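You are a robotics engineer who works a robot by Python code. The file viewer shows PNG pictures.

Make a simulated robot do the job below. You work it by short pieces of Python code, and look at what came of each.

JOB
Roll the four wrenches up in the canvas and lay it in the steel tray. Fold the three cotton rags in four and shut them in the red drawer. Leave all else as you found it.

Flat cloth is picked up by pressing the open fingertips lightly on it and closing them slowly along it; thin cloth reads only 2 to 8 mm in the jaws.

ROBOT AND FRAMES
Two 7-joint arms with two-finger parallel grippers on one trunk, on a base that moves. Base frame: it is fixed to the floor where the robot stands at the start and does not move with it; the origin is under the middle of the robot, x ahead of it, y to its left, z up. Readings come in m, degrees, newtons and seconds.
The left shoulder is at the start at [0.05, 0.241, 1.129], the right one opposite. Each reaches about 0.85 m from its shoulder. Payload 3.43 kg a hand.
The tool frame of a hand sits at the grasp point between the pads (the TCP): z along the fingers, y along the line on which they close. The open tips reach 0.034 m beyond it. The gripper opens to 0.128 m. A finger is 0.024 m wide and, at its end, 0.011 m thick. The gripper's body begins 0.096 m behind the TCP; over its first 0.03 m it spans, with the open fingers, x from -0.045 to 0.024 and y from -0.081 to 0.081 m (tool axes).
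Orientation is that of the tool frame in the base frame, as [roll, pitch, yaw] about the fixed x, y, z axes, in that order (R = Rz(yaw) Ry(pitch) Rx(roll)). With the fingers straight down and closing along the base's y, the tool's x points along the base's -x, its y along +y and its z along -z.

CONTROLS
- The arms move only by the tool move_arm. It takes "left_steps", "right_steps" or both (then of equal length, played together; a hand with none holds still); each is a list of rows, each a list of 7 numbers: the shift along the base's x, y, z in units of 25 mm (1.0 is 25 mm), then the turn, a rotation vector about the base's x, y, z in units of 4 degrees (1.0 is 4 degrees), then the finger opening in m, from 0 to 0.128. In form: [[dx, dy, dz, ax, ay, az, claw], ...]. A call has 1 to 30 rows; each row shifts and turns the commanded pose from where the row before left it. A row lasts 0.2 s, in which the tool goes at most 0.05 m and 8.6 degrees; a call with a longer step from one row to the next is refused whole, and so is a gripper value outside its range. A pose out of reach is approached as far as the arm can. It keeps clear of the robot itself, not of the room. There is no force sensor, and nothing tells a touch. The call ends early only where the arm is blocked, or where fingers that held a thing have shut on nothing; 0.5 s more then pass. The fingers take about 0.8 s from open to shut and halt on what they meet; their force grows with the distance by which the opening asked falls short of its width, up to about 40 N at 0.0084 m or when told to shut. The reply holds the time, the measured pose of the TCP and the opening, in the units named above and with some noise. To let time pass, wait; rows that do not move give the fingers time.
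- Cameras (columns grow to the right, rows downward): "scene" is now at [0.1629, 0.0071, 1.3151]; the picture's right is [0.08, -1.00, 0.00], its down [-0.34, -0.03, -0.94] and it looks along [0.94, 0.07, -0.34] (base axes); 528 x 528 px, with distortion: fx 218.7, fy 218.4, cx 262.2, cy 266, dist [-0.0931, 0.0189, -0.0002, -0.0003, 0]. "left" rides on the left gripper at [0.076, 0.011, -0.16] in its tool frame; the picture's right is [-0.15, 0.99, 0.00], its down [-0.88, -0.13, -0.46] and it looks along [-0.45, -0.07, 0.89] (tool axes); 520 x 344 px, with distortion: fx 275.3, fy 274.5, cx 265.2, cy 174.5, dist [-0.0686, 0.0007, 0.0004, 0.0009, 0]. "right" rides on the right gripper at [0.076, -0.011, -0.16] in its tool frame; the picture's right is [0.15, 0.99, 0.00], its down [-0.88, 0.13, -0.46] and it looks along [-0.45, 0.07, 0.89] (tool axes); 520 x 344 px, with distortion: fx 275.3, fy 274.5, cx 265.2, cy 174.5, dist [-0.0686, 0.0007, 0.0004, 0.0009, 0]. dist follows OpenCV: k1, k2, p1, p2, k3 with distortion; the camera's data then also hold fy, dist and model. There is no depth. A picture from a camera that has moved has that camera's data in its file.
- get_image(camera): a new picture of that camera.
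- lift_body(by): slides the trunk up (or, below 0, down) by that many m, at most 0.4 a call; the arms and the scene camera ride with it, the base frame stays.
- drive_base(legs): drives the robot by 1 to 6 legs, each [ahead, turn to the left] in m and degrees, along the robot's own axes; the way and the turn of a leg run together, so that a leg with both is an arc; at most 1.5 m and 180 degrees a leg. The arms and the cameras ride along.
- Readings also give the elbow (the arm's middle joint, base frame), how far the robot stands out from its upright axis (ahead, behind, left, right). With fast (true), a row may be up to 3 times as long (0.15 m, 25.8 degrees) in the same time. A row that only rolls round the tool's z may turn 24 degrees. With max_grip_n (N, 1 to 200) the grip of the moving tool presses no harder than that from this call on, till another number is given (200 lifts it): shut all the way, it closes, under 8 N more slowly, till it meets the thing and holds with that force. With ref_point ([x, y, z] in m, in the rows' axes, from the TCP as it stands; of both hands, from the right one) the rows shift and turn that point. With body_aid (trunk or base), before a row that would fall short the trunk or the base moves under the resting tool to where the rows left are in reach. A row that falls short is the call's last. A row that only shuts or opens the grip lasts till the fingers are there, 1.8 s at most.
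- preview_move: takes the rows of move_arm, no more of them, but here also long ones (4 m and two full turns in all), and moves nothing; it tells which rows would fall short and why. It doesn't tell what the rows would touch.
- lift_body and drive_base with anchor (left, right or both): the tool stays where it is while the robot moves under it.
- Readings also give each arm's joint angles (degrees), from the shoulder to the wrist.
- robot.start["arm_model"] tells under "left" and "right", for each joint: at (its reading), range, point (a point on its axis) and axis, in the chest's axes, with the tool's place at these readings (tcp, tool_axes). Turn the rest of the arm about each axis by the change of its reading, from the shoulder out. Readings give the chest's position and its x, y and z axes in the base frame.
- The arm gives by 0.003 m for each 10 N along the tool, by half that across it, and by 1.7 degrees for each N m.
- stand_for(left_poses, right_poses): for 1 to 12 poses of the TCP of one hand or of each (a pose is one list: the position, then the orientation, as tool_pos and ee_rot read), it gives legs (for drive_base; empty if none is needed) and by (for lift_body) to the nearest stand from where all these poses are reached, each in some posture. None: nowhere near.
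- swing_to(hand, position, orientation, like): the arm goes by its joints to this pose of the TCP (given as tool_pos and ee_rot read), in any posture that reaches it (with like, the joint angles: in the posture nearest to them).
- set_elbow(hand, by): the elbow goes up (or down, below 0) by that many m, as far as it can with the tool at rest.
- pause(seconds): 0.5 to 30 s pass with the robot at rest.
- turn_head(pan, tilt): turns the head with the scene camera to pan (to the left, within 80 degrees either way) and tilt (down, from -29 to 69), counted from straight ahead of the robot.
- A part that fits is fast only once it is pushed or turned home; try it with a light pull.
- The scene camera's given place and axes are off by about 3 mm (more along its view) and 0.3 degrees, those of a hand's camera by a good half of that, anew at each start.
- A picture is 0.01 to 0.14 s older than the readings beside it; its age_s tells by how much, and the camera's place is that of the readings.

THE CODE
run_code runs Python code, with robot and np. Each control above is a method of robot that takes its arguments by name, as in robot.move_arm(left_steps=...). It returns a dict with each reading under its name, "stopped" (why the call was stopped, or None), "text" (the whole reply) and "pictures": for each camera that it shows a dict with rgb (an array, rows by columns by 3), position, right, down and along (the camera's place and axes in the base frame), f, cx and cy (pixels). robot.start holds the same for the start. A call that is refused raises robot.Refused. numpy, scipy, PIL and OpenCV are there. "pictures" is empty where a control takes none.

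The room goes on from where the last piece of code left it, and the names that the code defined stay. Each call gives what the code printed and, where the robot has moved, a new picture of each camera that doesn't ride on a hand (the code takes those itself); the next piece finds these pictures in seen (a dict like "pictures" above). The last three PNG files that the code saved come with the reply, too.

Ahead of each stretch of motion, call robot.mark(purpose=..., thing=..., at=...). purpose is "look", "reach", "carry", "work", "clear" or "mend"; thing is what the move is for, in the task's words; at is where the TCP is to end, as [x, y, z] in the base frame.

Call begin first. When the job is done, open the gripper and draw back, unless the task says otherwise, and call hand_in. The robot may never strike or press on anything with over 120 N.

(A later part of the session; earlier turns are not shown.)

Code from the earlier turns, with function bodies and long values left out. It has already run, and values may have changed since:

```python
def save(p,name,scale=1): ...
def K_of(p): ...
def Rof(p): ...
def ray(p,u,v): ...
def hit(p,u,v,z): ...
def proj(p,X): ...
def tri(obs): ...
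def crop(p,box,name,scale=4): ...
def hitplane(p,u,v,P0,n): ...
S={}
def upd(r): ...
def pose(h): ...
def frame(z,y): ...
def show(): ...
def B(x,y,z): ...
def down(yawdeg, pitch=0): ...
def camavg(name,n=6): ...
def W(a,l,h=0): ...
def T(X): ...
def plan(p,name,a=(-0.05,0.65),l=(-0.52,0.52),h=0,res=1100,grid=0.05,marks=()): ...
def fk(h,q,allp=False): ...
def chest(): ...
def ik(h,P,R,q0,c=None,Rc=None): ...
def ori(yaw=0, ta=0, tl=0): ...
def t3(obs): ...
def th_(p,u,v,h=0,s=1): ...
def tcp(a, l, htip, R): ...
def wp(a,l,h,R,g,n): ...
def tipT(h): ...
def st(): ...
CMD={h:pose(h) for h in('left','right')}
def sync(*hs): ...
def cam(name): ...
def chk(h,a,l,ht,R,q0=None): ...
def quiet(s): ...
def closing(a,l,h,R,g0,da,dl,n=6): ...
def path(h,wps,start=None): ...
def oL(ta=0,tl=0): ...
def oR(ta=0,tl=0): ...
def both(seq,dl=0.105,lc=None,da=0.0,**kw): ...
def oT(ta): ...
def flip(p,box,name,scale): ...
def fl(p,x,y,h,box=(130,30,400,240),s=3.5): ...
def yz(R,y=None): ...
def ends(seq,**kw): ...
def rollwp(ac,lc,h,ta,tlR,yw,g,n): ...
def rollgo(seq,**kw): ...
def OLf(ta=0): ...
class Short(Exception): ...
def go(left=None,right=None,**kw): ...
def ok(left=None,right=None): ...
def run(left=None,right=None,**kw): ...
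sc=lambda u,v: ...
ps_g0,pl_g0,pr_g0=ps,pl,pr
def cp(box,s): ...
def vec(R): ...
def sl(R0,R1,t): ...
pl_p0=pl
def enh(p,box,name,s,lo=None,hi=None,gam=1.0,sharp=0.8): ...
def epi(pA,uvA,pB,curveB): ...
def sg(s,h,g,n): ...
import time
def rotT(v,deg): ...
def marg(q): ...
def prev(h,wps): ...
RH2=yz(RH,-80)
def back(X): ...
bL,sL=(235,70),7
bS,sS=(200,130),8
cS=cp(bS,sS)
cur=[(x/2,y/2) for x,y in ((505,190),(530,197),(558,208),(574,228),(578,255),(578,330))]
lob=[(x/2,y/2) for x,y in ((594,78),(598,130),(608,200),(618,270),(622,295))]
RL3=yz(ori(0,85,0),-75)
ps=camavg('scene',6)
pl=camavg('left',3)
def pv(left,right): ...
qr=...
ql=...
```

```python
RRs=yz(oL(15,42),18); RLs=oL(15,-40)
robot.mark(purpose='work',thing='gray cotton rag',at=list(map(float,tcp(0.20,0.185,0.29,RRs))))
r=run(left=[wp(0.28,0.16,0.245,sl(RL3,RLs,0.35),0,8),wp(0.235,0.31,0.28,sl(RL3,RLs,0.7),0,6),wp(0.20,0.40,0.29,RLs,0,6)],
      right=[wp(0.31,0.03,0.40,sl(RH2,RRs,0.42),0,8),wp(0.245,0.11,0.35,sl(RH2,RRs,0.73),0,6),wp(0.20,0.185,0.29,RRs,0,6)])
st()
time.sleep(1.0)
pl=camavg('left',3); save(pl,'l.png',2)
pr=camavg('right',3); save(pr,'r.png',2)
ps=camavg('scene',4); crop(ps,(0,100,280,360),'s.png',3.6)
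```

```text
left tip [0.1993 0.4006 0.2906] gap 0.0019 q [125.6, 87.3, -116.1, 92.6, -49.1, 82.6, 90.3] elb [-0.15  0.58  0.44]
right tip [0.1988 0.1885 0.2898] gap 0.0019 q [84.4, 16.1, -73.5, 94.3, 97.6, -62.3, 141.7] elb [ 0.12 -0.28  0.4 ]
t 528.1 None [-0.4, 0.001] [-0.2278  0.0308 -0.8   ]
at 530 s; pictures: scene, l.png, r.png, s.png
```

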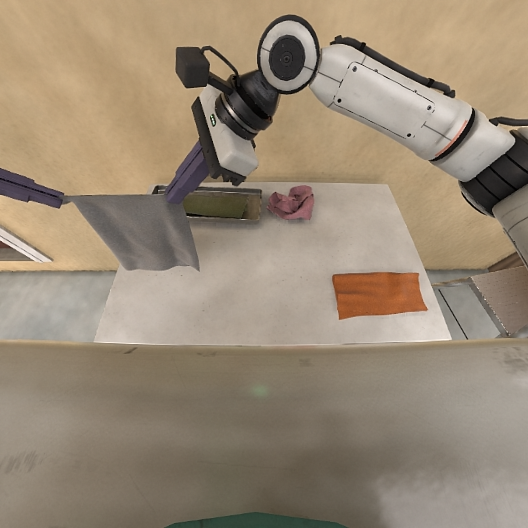

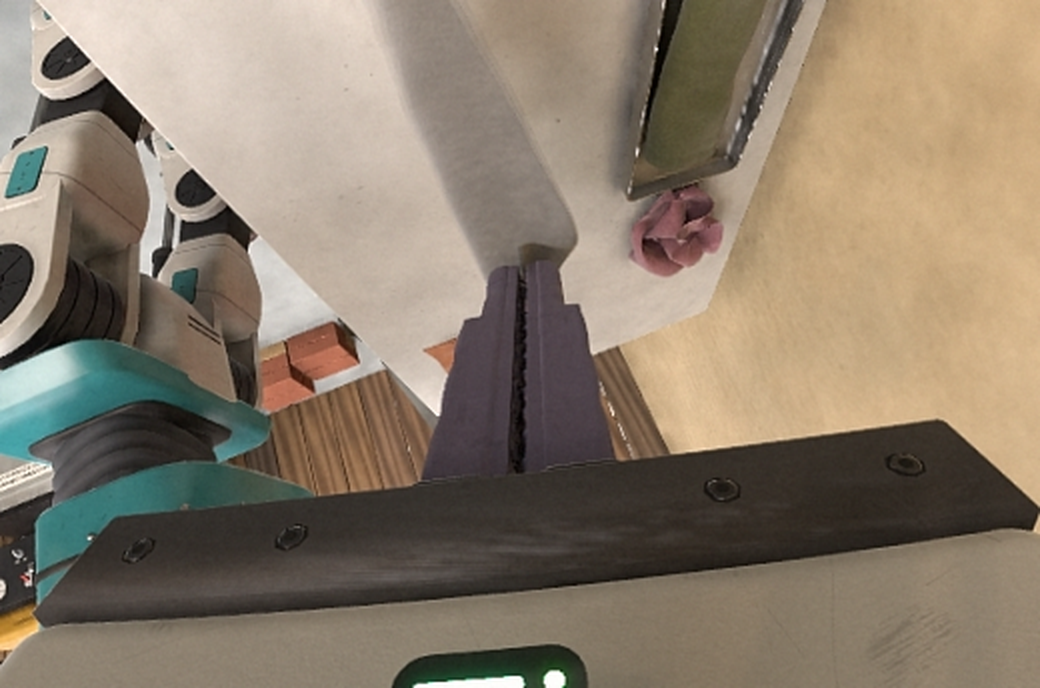

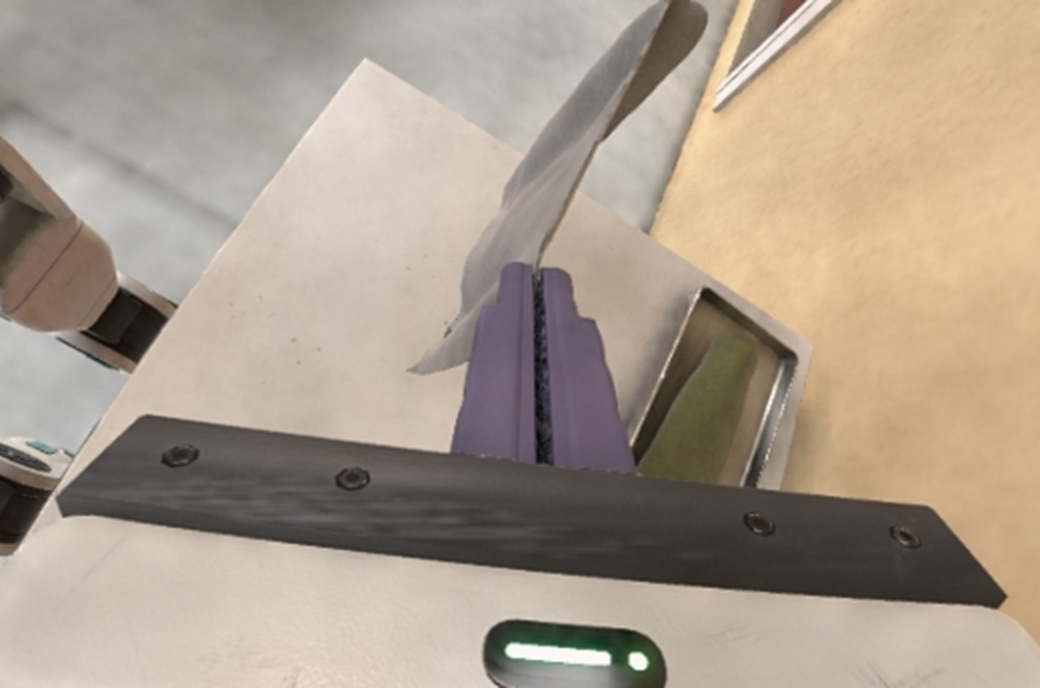

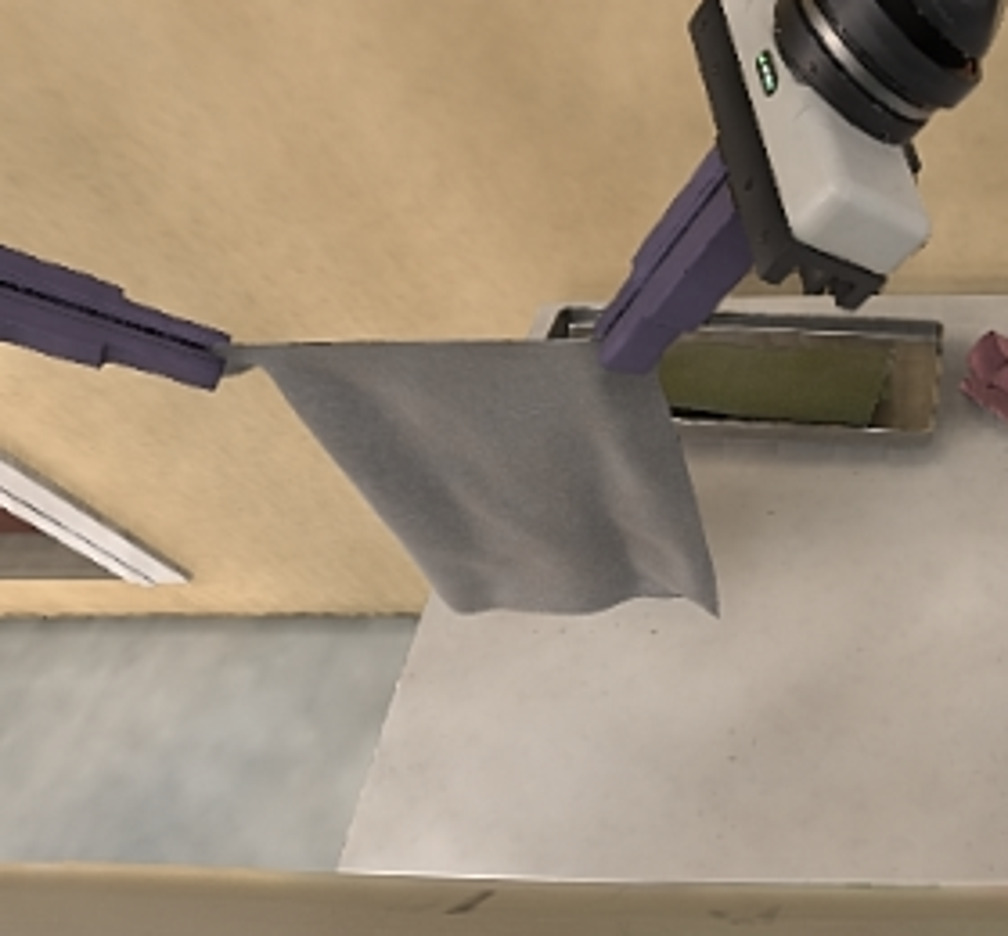

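```python
cs=cp((0,100),3.6)
print('BR',t3([(ps,*cs(719,618)),(pr,407/2,371/2)]))
print('fold bottom',t3([(ps,*cs(458,613)),(pr,505/2,195/2)]))
RLt=oL(10,8); RRt=yz(oL(10,35),15)
r=run(left=[wp(0.15,0.418,0.275,RLt,0,8)],right=[wp(0.15,0.185,0.28,RRt,0,8)])
st()
time.sleep(1.0)
pl=camavg('left',3); save(pl,'l.png',2)
pr=camavg('right',3); save(pr,'r.png',2)
ps=camavg('scene',4); crop(ps,(0,100,280,360),'s.png',3.6)
```

```text
BR (array([0.1817, 0.1966, 0.0486]), array([0.0011, 0.0011]))
fold bottom (array([0.1829, 0.3893, 0.0507]), array([0.0095, 0.0095]))
left tip [0.15   0.416  0.2767] gap 0.0019 q [135.1, 79.2, -115.7, 123.6, -85.6, 98.5, 132.5] elb [-0.12  0.57  0.48]
right tip [0.1484 0.1915 0.2797] gap 0.0019 q [89.0, 13.4, -77.0, 101.8, 93.4, -65.5, 160.0] elb [ 0.12 -0.26  0.43]
t 532.1 None [-0.4, 0.001] [-0.2278  0.0307 -0.8   ]
at 534 s; pictures: scene, l.png, r.png, s.png
```

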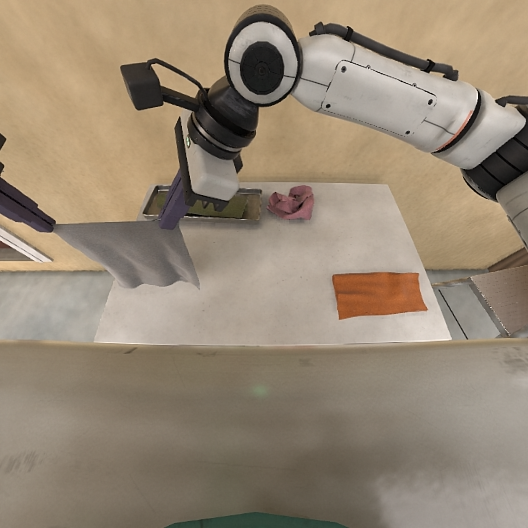

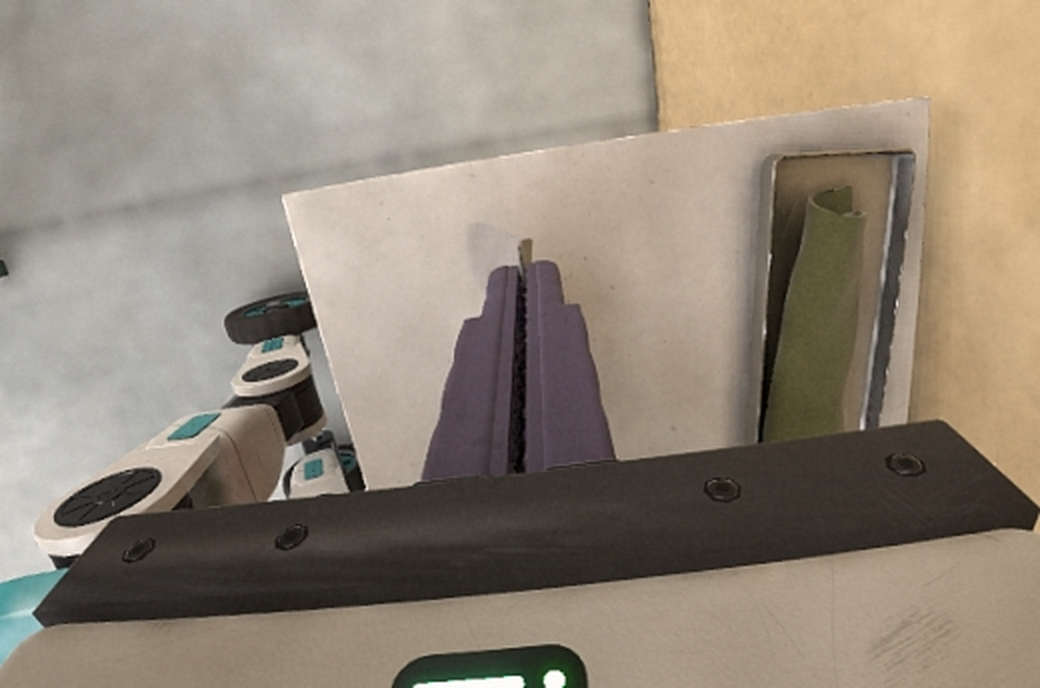

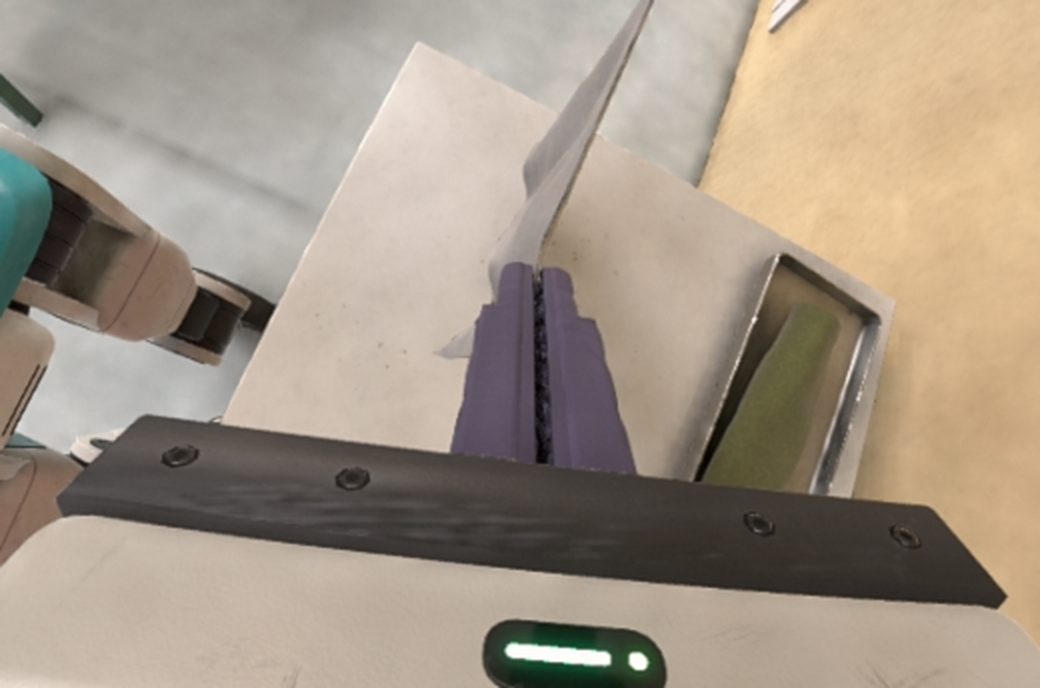

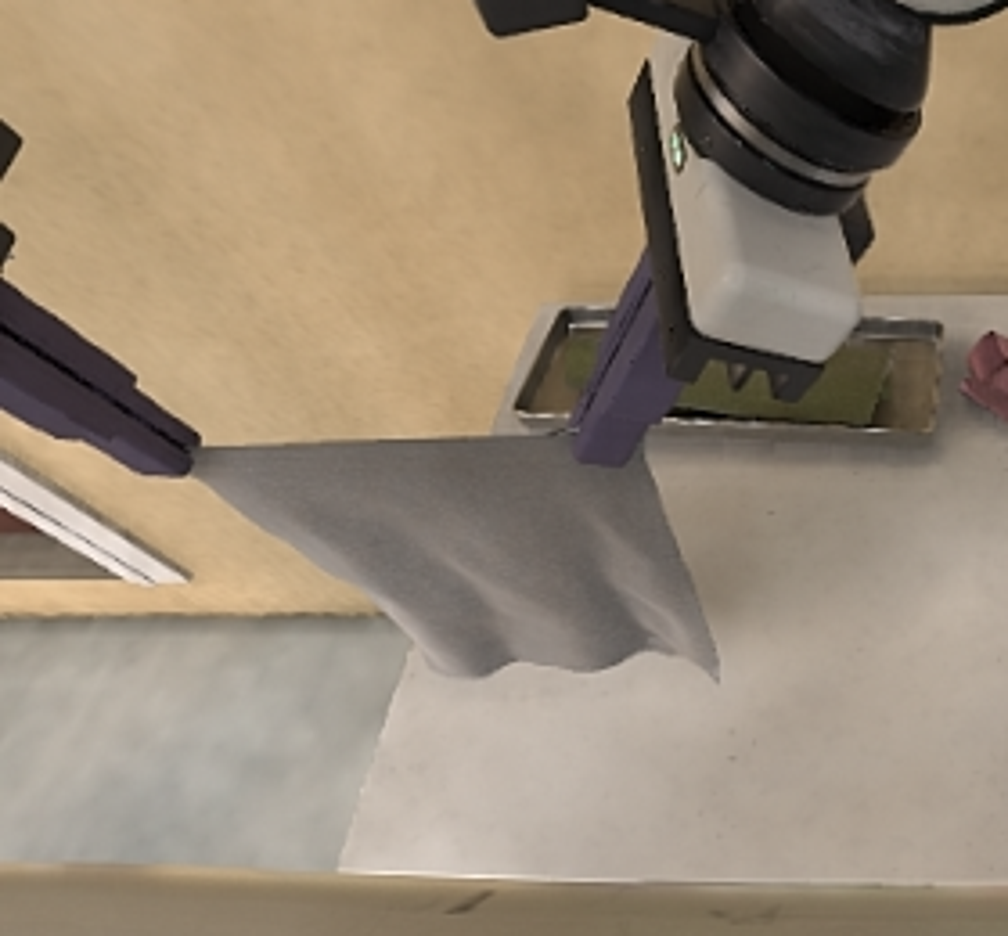

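```python
def RLg(ta,tl=8): return oL(ta,tl)
def RRg(ta,y=20,tl=38): return yz(oL(ta,tl),y)
seq=[(0.085,0.255,5,4),(0.085,0.248,5,1),(0.15,0.215,8,5),(0.19,0.178,10,3),(0.245,0.122,12,5)]
L_=[wp(a,0.414,h-0.002,RLg(ta),0,n) for a,h,ta,n in seq]; R_=[wp(a,0.196,h,RRg(ta),0,n) for a,h,ta,n in seq]
seq2=[(0.175,0.09,16,3),(0.135,0.045,20,3),(0.118,0.010,22,3)]
L2=[wp(a,0.414,h,RLg(ta),0,n) for a,h,ta,n in seq2]; R2=[wp(a,0.196,h+0.005,RRg(ta),0,n) for a,h,ta,n in seq2]
if ok(L_+L2,R_+R2):
    r=run(left=L_,right=R_)
    st()
    pl=camavg('left',3); save(pl,'l.png',2)
    pr=camavg('right',3); save(pr,'r.png',2)
    ps=camavg('scene',4); plan(ps,'ps.png',a=(-0.02,0.36),l=(0.10,0.50),h=0.001,res=900,grid=0.02)
```

```text
left tip [0.2442 0.4152 0.121 ] gap 0.0019 q [110.0, 65.5, -123.2, 108.4, -101.4, 70.4, 135.7] elb [-0.04  0.55  0.47]
right tip [0.2449 0.1978 0.1209] gap 0.0019 q [71.3, 8.2, -81.0, 74.0, 93.3, -57.4, 123.5] elb [ 0.11 -0.24  0.33]
t 538.2 None [-0.4, 0.001] [-0.2278  0.0308 -0.8   ]
at 538 s; pictures: scene, l.png, r.png, ps.png
```

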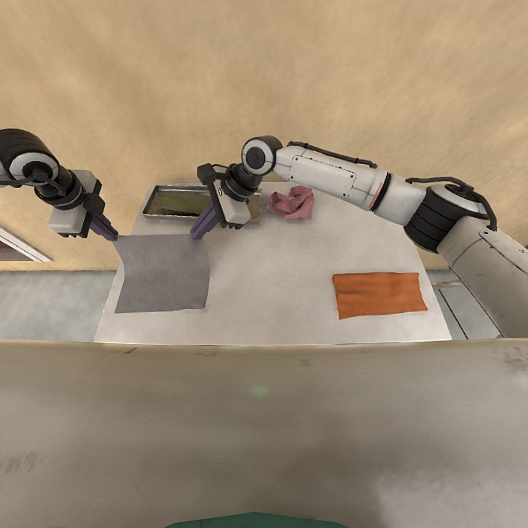

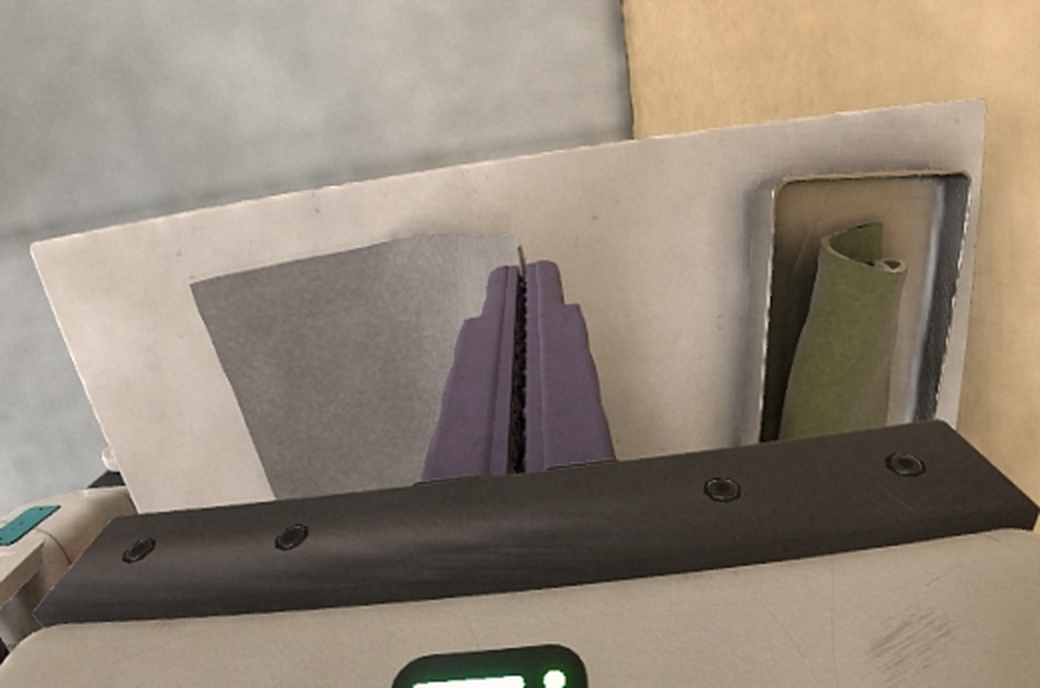

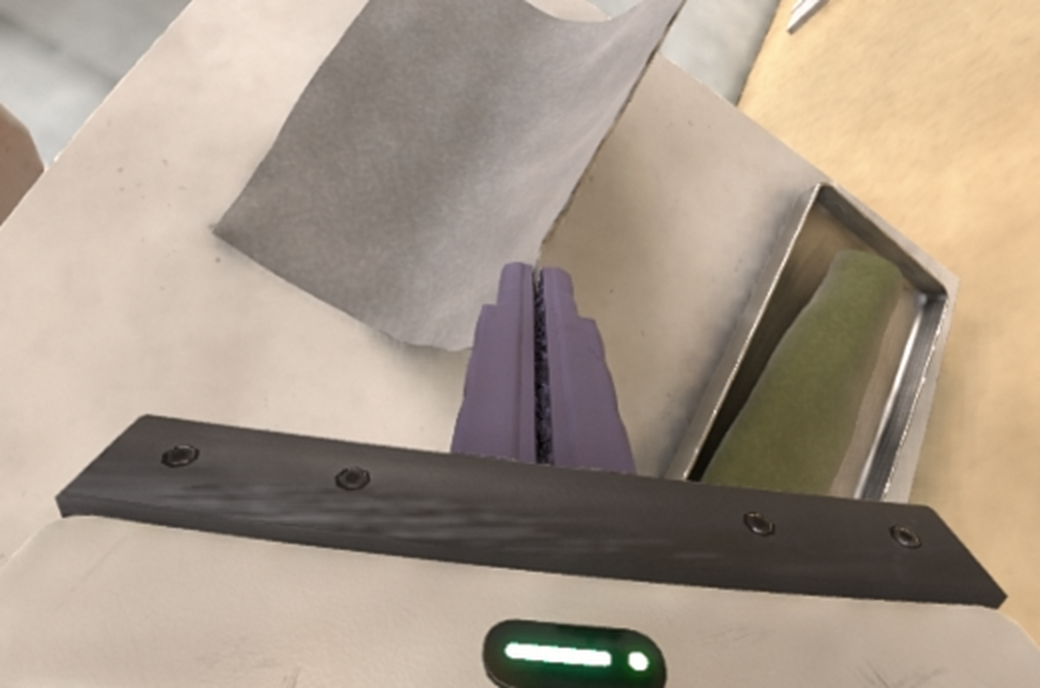

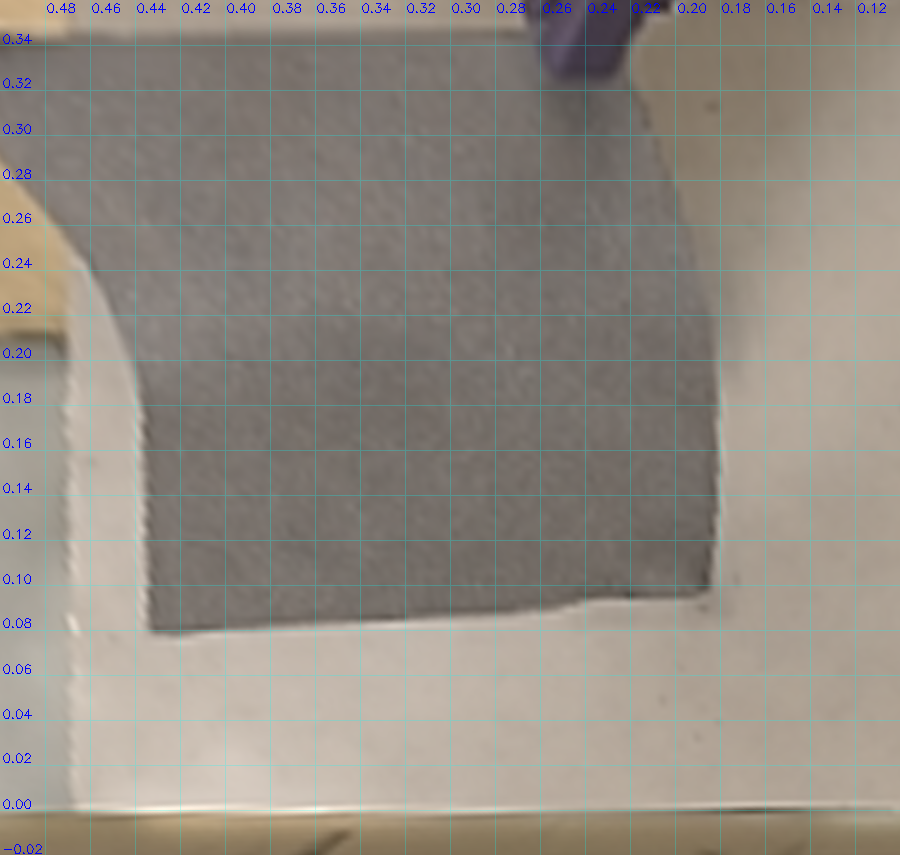

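```python
seq=[(0.195,0.112,14,0,0.3,3),(0.155,0.095,16,0,0.6,2),(0.122,0.066,19,0,0.85,2),(0.103,0.035,22,0,1,2),(0.096,0.009,24,0,1,3),(0.092,0.013,24,0.024,1,4),(0.078,0.03,24,0.028,1,2),(0.075,0.07,22,0.03,1,2)]
robot.mark(purpose='work',thing='gray cotton rag',at=list(map(float,tcp(0.083,0.414,0.009,RLg(24)))))
r=run(left=[wp(a-0.013*k,0.414,h,RLg(ta),g,n) for a,h,ta,g,k,n in seq],right=[wp(a+0.013*k,0.197,h+0.006*k,RRg(ta),g,n) for a,h,ta,g,k,n in seq])
st()
pl=camavg('left',3); save(pl,'l.png',2)
pr=camavg('right',3); save(pr,'r.png',2)
ps=camavg('scene',4); plan(ps,'ps.png',a=(-0.02,0.36),l=(0.10,0.50),h=0.003,res=900,grid=0.02)
```

```text
PREVIEW: left hand would fall short: row 19, 20 (row 19: joint 4 at its end (1 is at the shoulder); short by 0.012 m and 0.0 degrees; the last pose is in reach with the trunk moved by -0.25 m; with body_aid the robot looks for a place from which the rows are in reach)
Traceback (most recent call last):
  File "code133", line 3, in <module>
    r=run(left=[wp(a-0.013*k,0.414,h,RLg(ta),g,n) for a,h,ta,g,k,n in seq],right=[wp(a+0.013*k,0.197,h+0.006*k,RRg(ta),g,n) for a,h,ta,g,k,n in seq])
  File "code99", line 19, in run
    if not ok(left,right): raise Short('preview')
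                           ^^^^^^^^^^^^^^^^^^^^^^
Short: preview
at 538 s; pictures: scene
```

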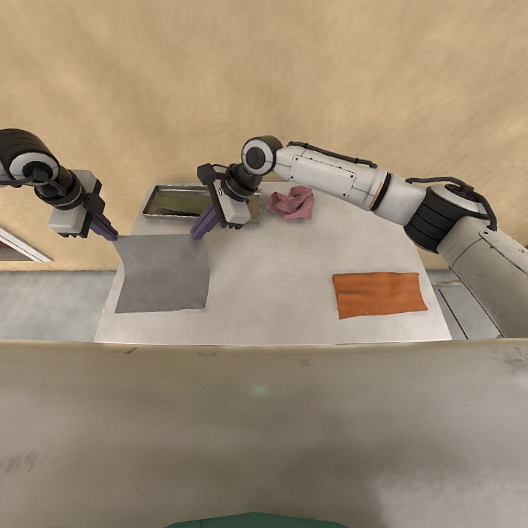

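```python
seq=[(0.195,0.112,14,0,0.3,3,8),(0.155,0.095,16,0,0.6,2,8),(0.122,0.066,19,0,0.85,2,6),(0.103,0.035,22,0,1,2,4),(0.096,0.009,22,0,1,3,2),(0.092,0.013,22,0.024,1,4,2),(0.078,0.03,17,0.028,1,2,-3),(0.078,0.07,8,0.03,1,2,-12)]
r=run(left=[wp(a-0.013*k,0.414,h,RLg(ta,tl),g,n) for a,h,ta,g,k,n,tl in seq],right=[wp(a+0.013*k,0.197,h+0.006*k,RRg(ta),g,n) for a,h,ta,g,k,n,tl in seq])
st()
pl=camavg('left',3); save(pl,'l.png',2)
pr=camavg('right',3); save(pr,'r.png',2)
ps=camavg('scene',4); plan(ps,'ps.png',a=(-0.02,0.36),l=(0.10,0.50),h=0.003,res=900,grid=0.02)
```

```text
left tip [0.0644 0.4154 0.0706] gap 0.031 q [85.9, 103.8, -107.6, 127.9, -94.7, 60.5, 111.7] elb [-0.24  0.58  0.43]
right tip [0.0914 0.1981 0.0753] gap 0.0309 q [64.5, 14.1, -89.7, 102.3, 74.1, -51.9, 152.0] elb [ 0.09 -0.27  0.3 ]
t 542.8 None [-0.4, 0.001] [-0.2278  0.0308 -0.8   ]
at 543 s; pictures: scene, l.png, r.png, ps.png
```

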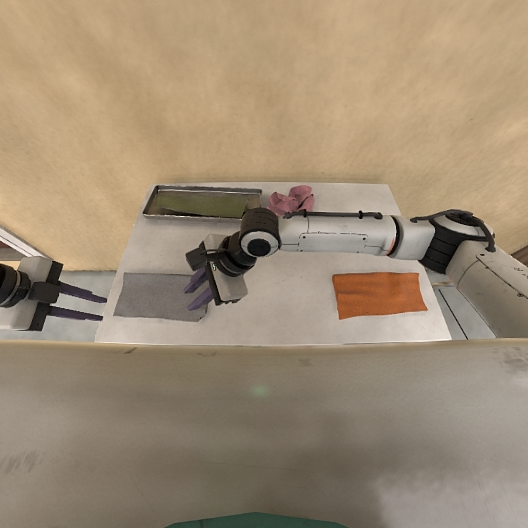

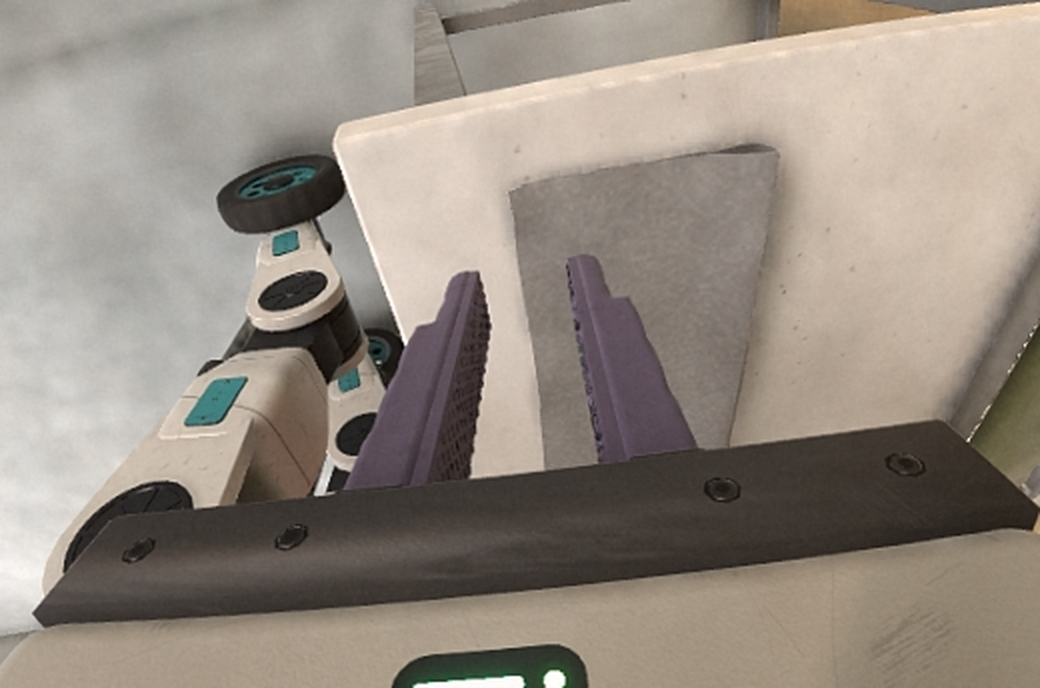

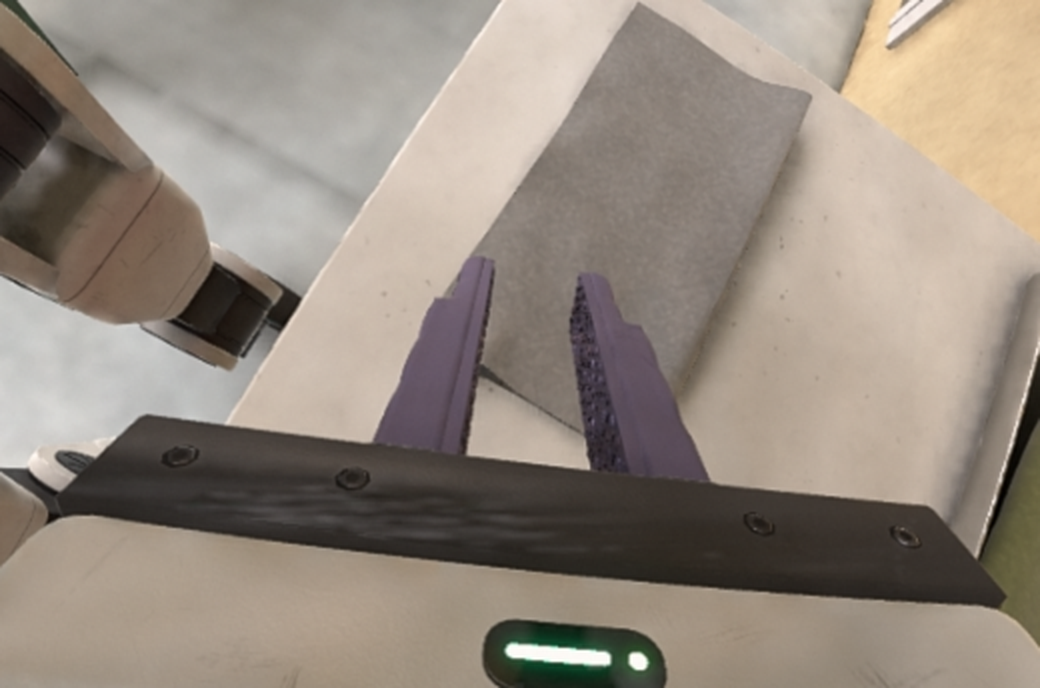

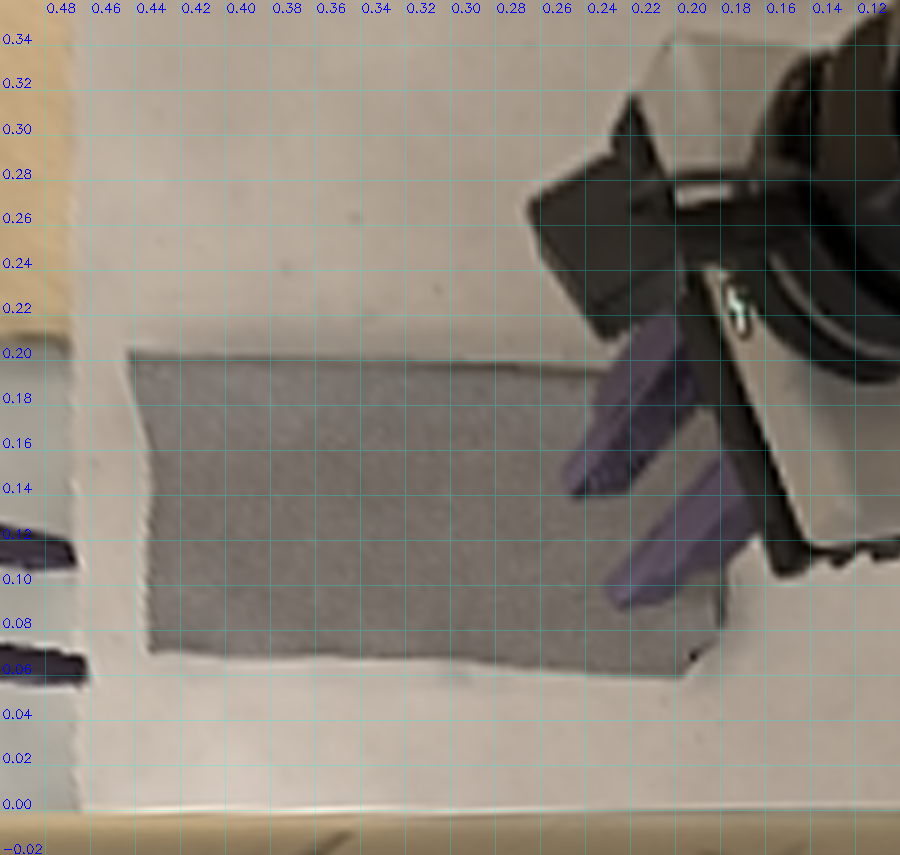

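```python
ps=camavg('scene',8); enh(ps,(255,175,330,230),'s.png',13)
enh(pl_p0,(310,25,410,120),'l.png',10)
cP=cp((310,25),9)
print('tip',t3([(ps_g0,255+332/6-.4,170+298/6-.4),(pl_p0,*cP(100,545))]))
print('flap',t3([(ps_g0,255+205/6-.4,170+262/6-.4),(pl_p0,*cP(232,442))]))
for R_,n in ((oL(10,50),'L10,50'),(yz(oL(0,50),-20),'L y-20'),(yz(oL(0,50),-45),'L y-45'),(oR(10,50),'R10,50'),(yz(oR(0,50),-30),'R y-30')):
    print(n,end=' '); chk('right',0.39,-0.17,0.05,R_)
```

```text
tip (array([ 0.4011, -0.1301,  0.0039]), array([0.0032, 0.0032]))
flap (array([ 0.4122, -0.0579,  0.0217]), array([0.0022, 0.0022]))
L10,50 right (0.39, -0.17, 0.05) 0.0 0.0 [ 61.  26. -54.  25. 111. -79.  68.] [ 0.07 -0.33  0.3 ]
L y-20 right (0.39, -0.17, 0.05) 0.0 0.0 [ 52.  38. -55.  53. 111. -62. 101.] [ 0.03 -0.39  0.28]
L y-45 right (0.39, -0.17, 0.05) 0.0 0.0 [ 52.  52. -72.  83.  94. -29. 148.] [-0.02 -0.44  0.31]
R10,50 right (0.39, -0.17, 0.05) 0.0 0.0 [  67.   28.  -81.   25.  136.  -75. -115.] [ 0.08 -0.34  0.32]
R y-30 right (0.39, -0.17, 0.05) 0.0 0.0 [ 61.  48. -81.  67. 126. -40. -70.] [ 0.01 -0.43  0.32]
at 543 s; pictures: s.png, l.png
```

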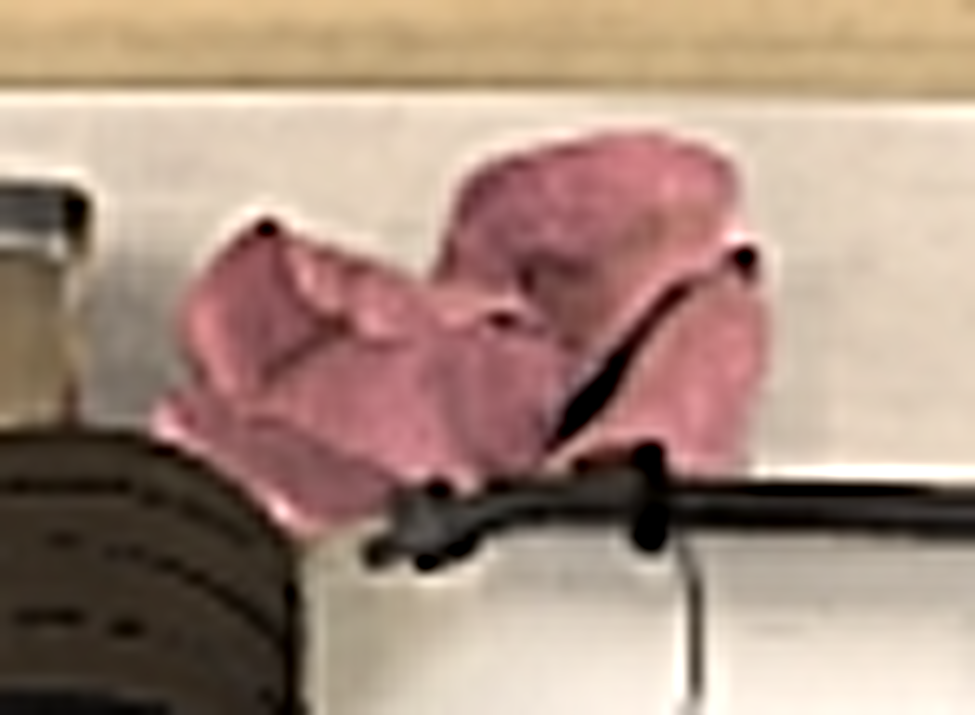

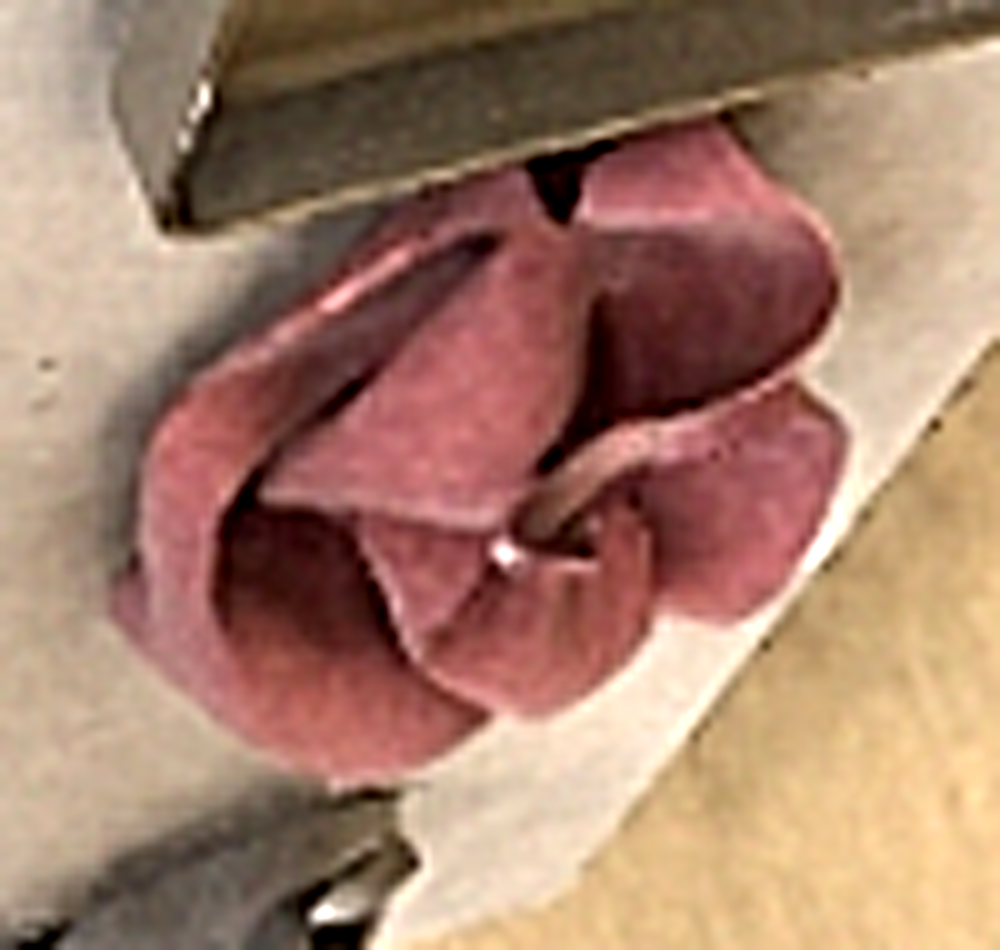

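```python
RP=yz(oL(0,45),-40); RW=oL(5,-80); R0r=pose('right')[1]; R0l=pose('left')[1]
robot.mark(purpose='reach',thing='pink cotton rag',at=list(map(float,tcp(0.365,-0.17,0.07,RP))))
r=run(left=[wp(0.12,0.38,0.14,sl(R0l,RW,0.35),0.04,4),wp(0.27,0.20,0.2,RW,0.04,9)],
      right=[wp(0.15,0.10,0.12,sl(R0r,RP,0.25),0.03,4),wp(0.365,-0.17,0.07,RP,0.03,9)])
st()
pl=camavg('left',3); save(pl,'l.png',2)
pr=camavg('right',6); save(pr,'r.png',2)
ps=camavg('scene',4); plan(ps,'ps.png',a=(-0.02,0.62),l=(-0.48,0.50),h=0.003,res=1100,grid=0.05)
```

```text
left tip [0.2687 0.2011 0.2012] gap 0.04 q [75.4, 56.5, -102.2, 71.0, -2.1, 71.0, 60.9] elb [-0.    0.52  0.38]
right tip [ 0.3653 -0.1684  0.0694] gap 0.0309 q [57.4, 54.5, -74.0, 87.0, 94.0, -36.9, 148.9] elb [-0.02 -0.45  0.33]
t 546.0 None [-0.4, 0.001] [-0.2279  0.0309 -0.8   ]
at 546 s; pictures: scene, l.png, r.png, ps.png
```

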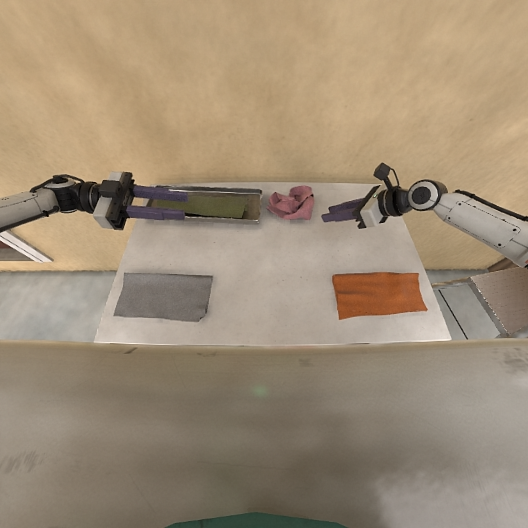

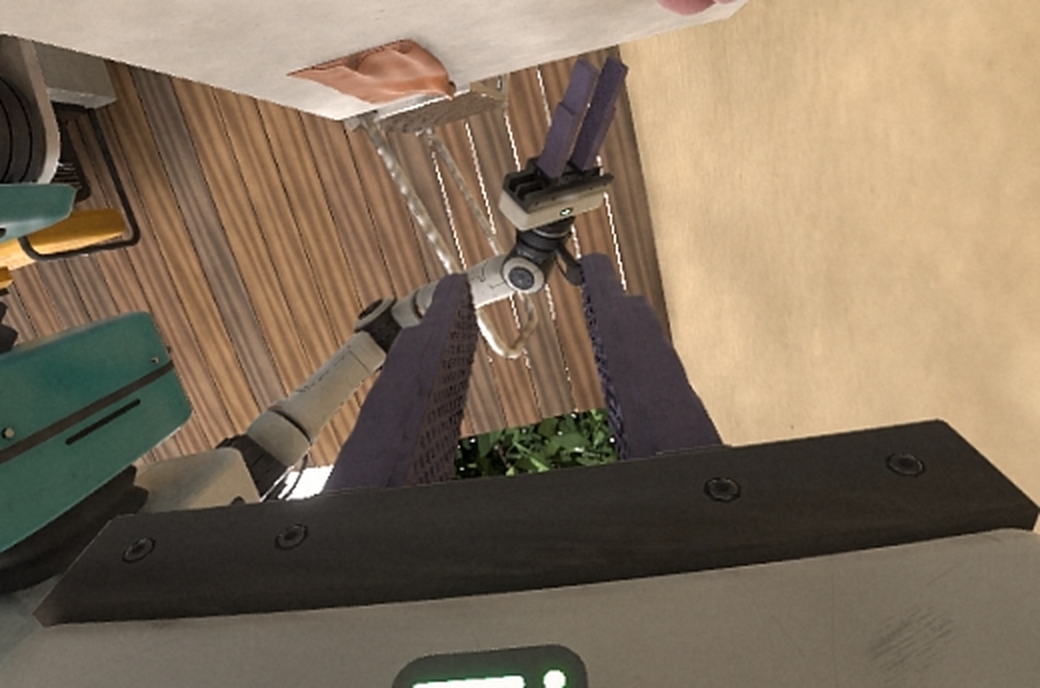

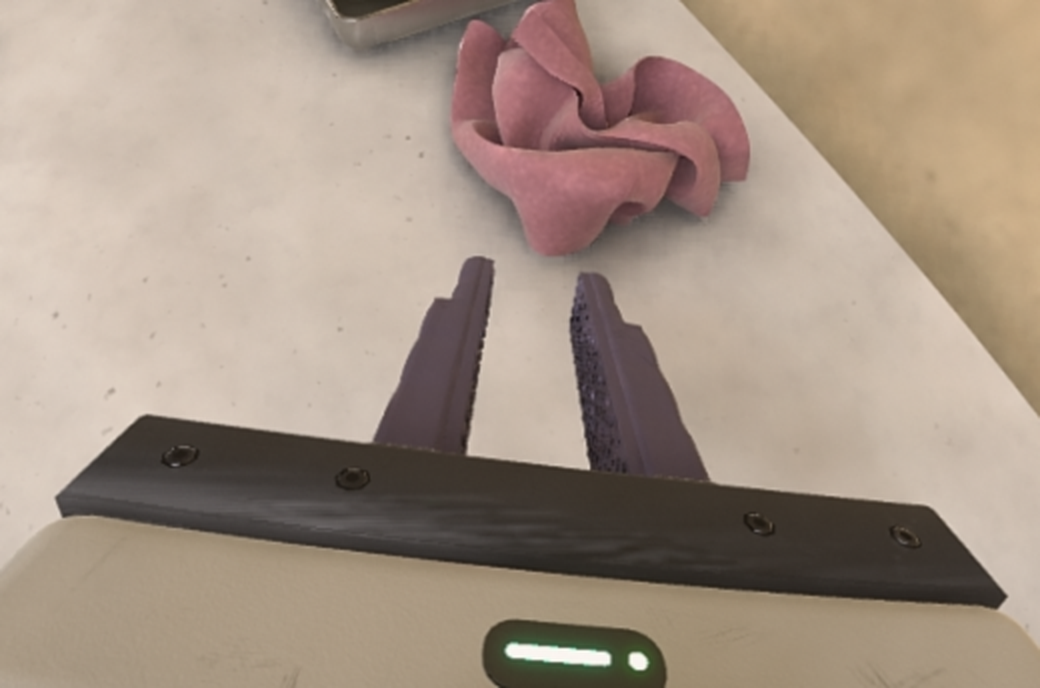

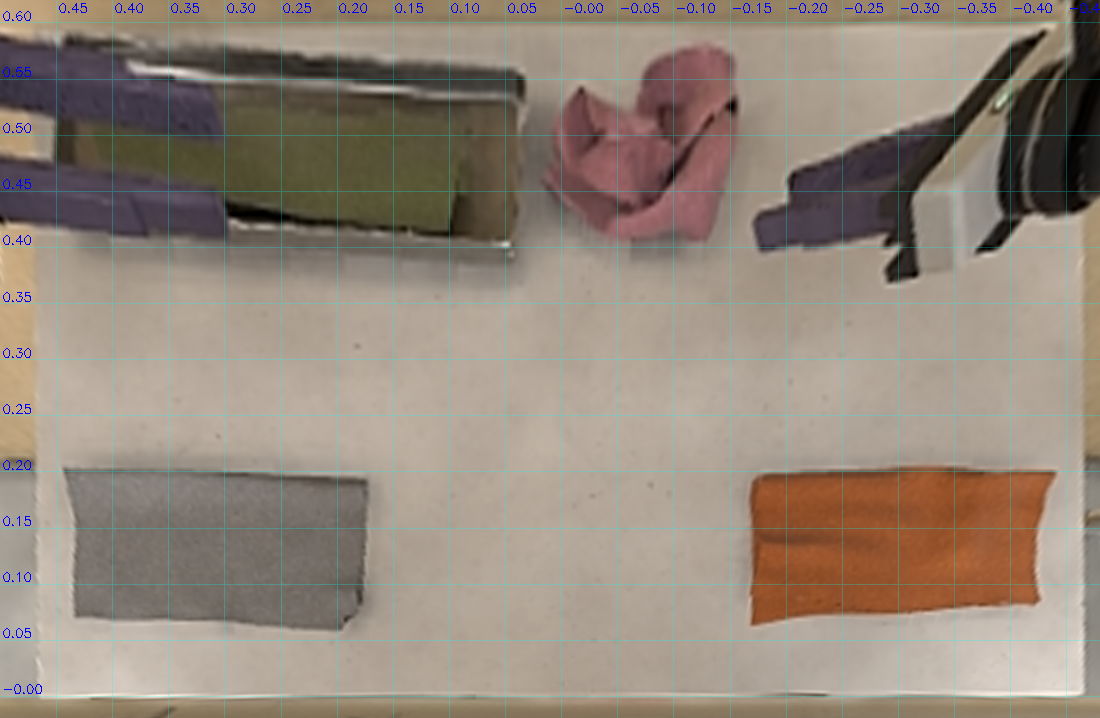

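```python
pr=camavg('right',16); pr_p1=pr
enh(pr,(215,0,385,135),'r.png',6.5,sharp=1.2)
ps=camavg('scene',16); ps_p1=ps; enh(ps,(255,175,330,230),'s.png',13)
enh(ps,(170,285,230,330),'s2.png',14)
```

```text
at 546 s; pictures: r.png, s.png, s2.png
```

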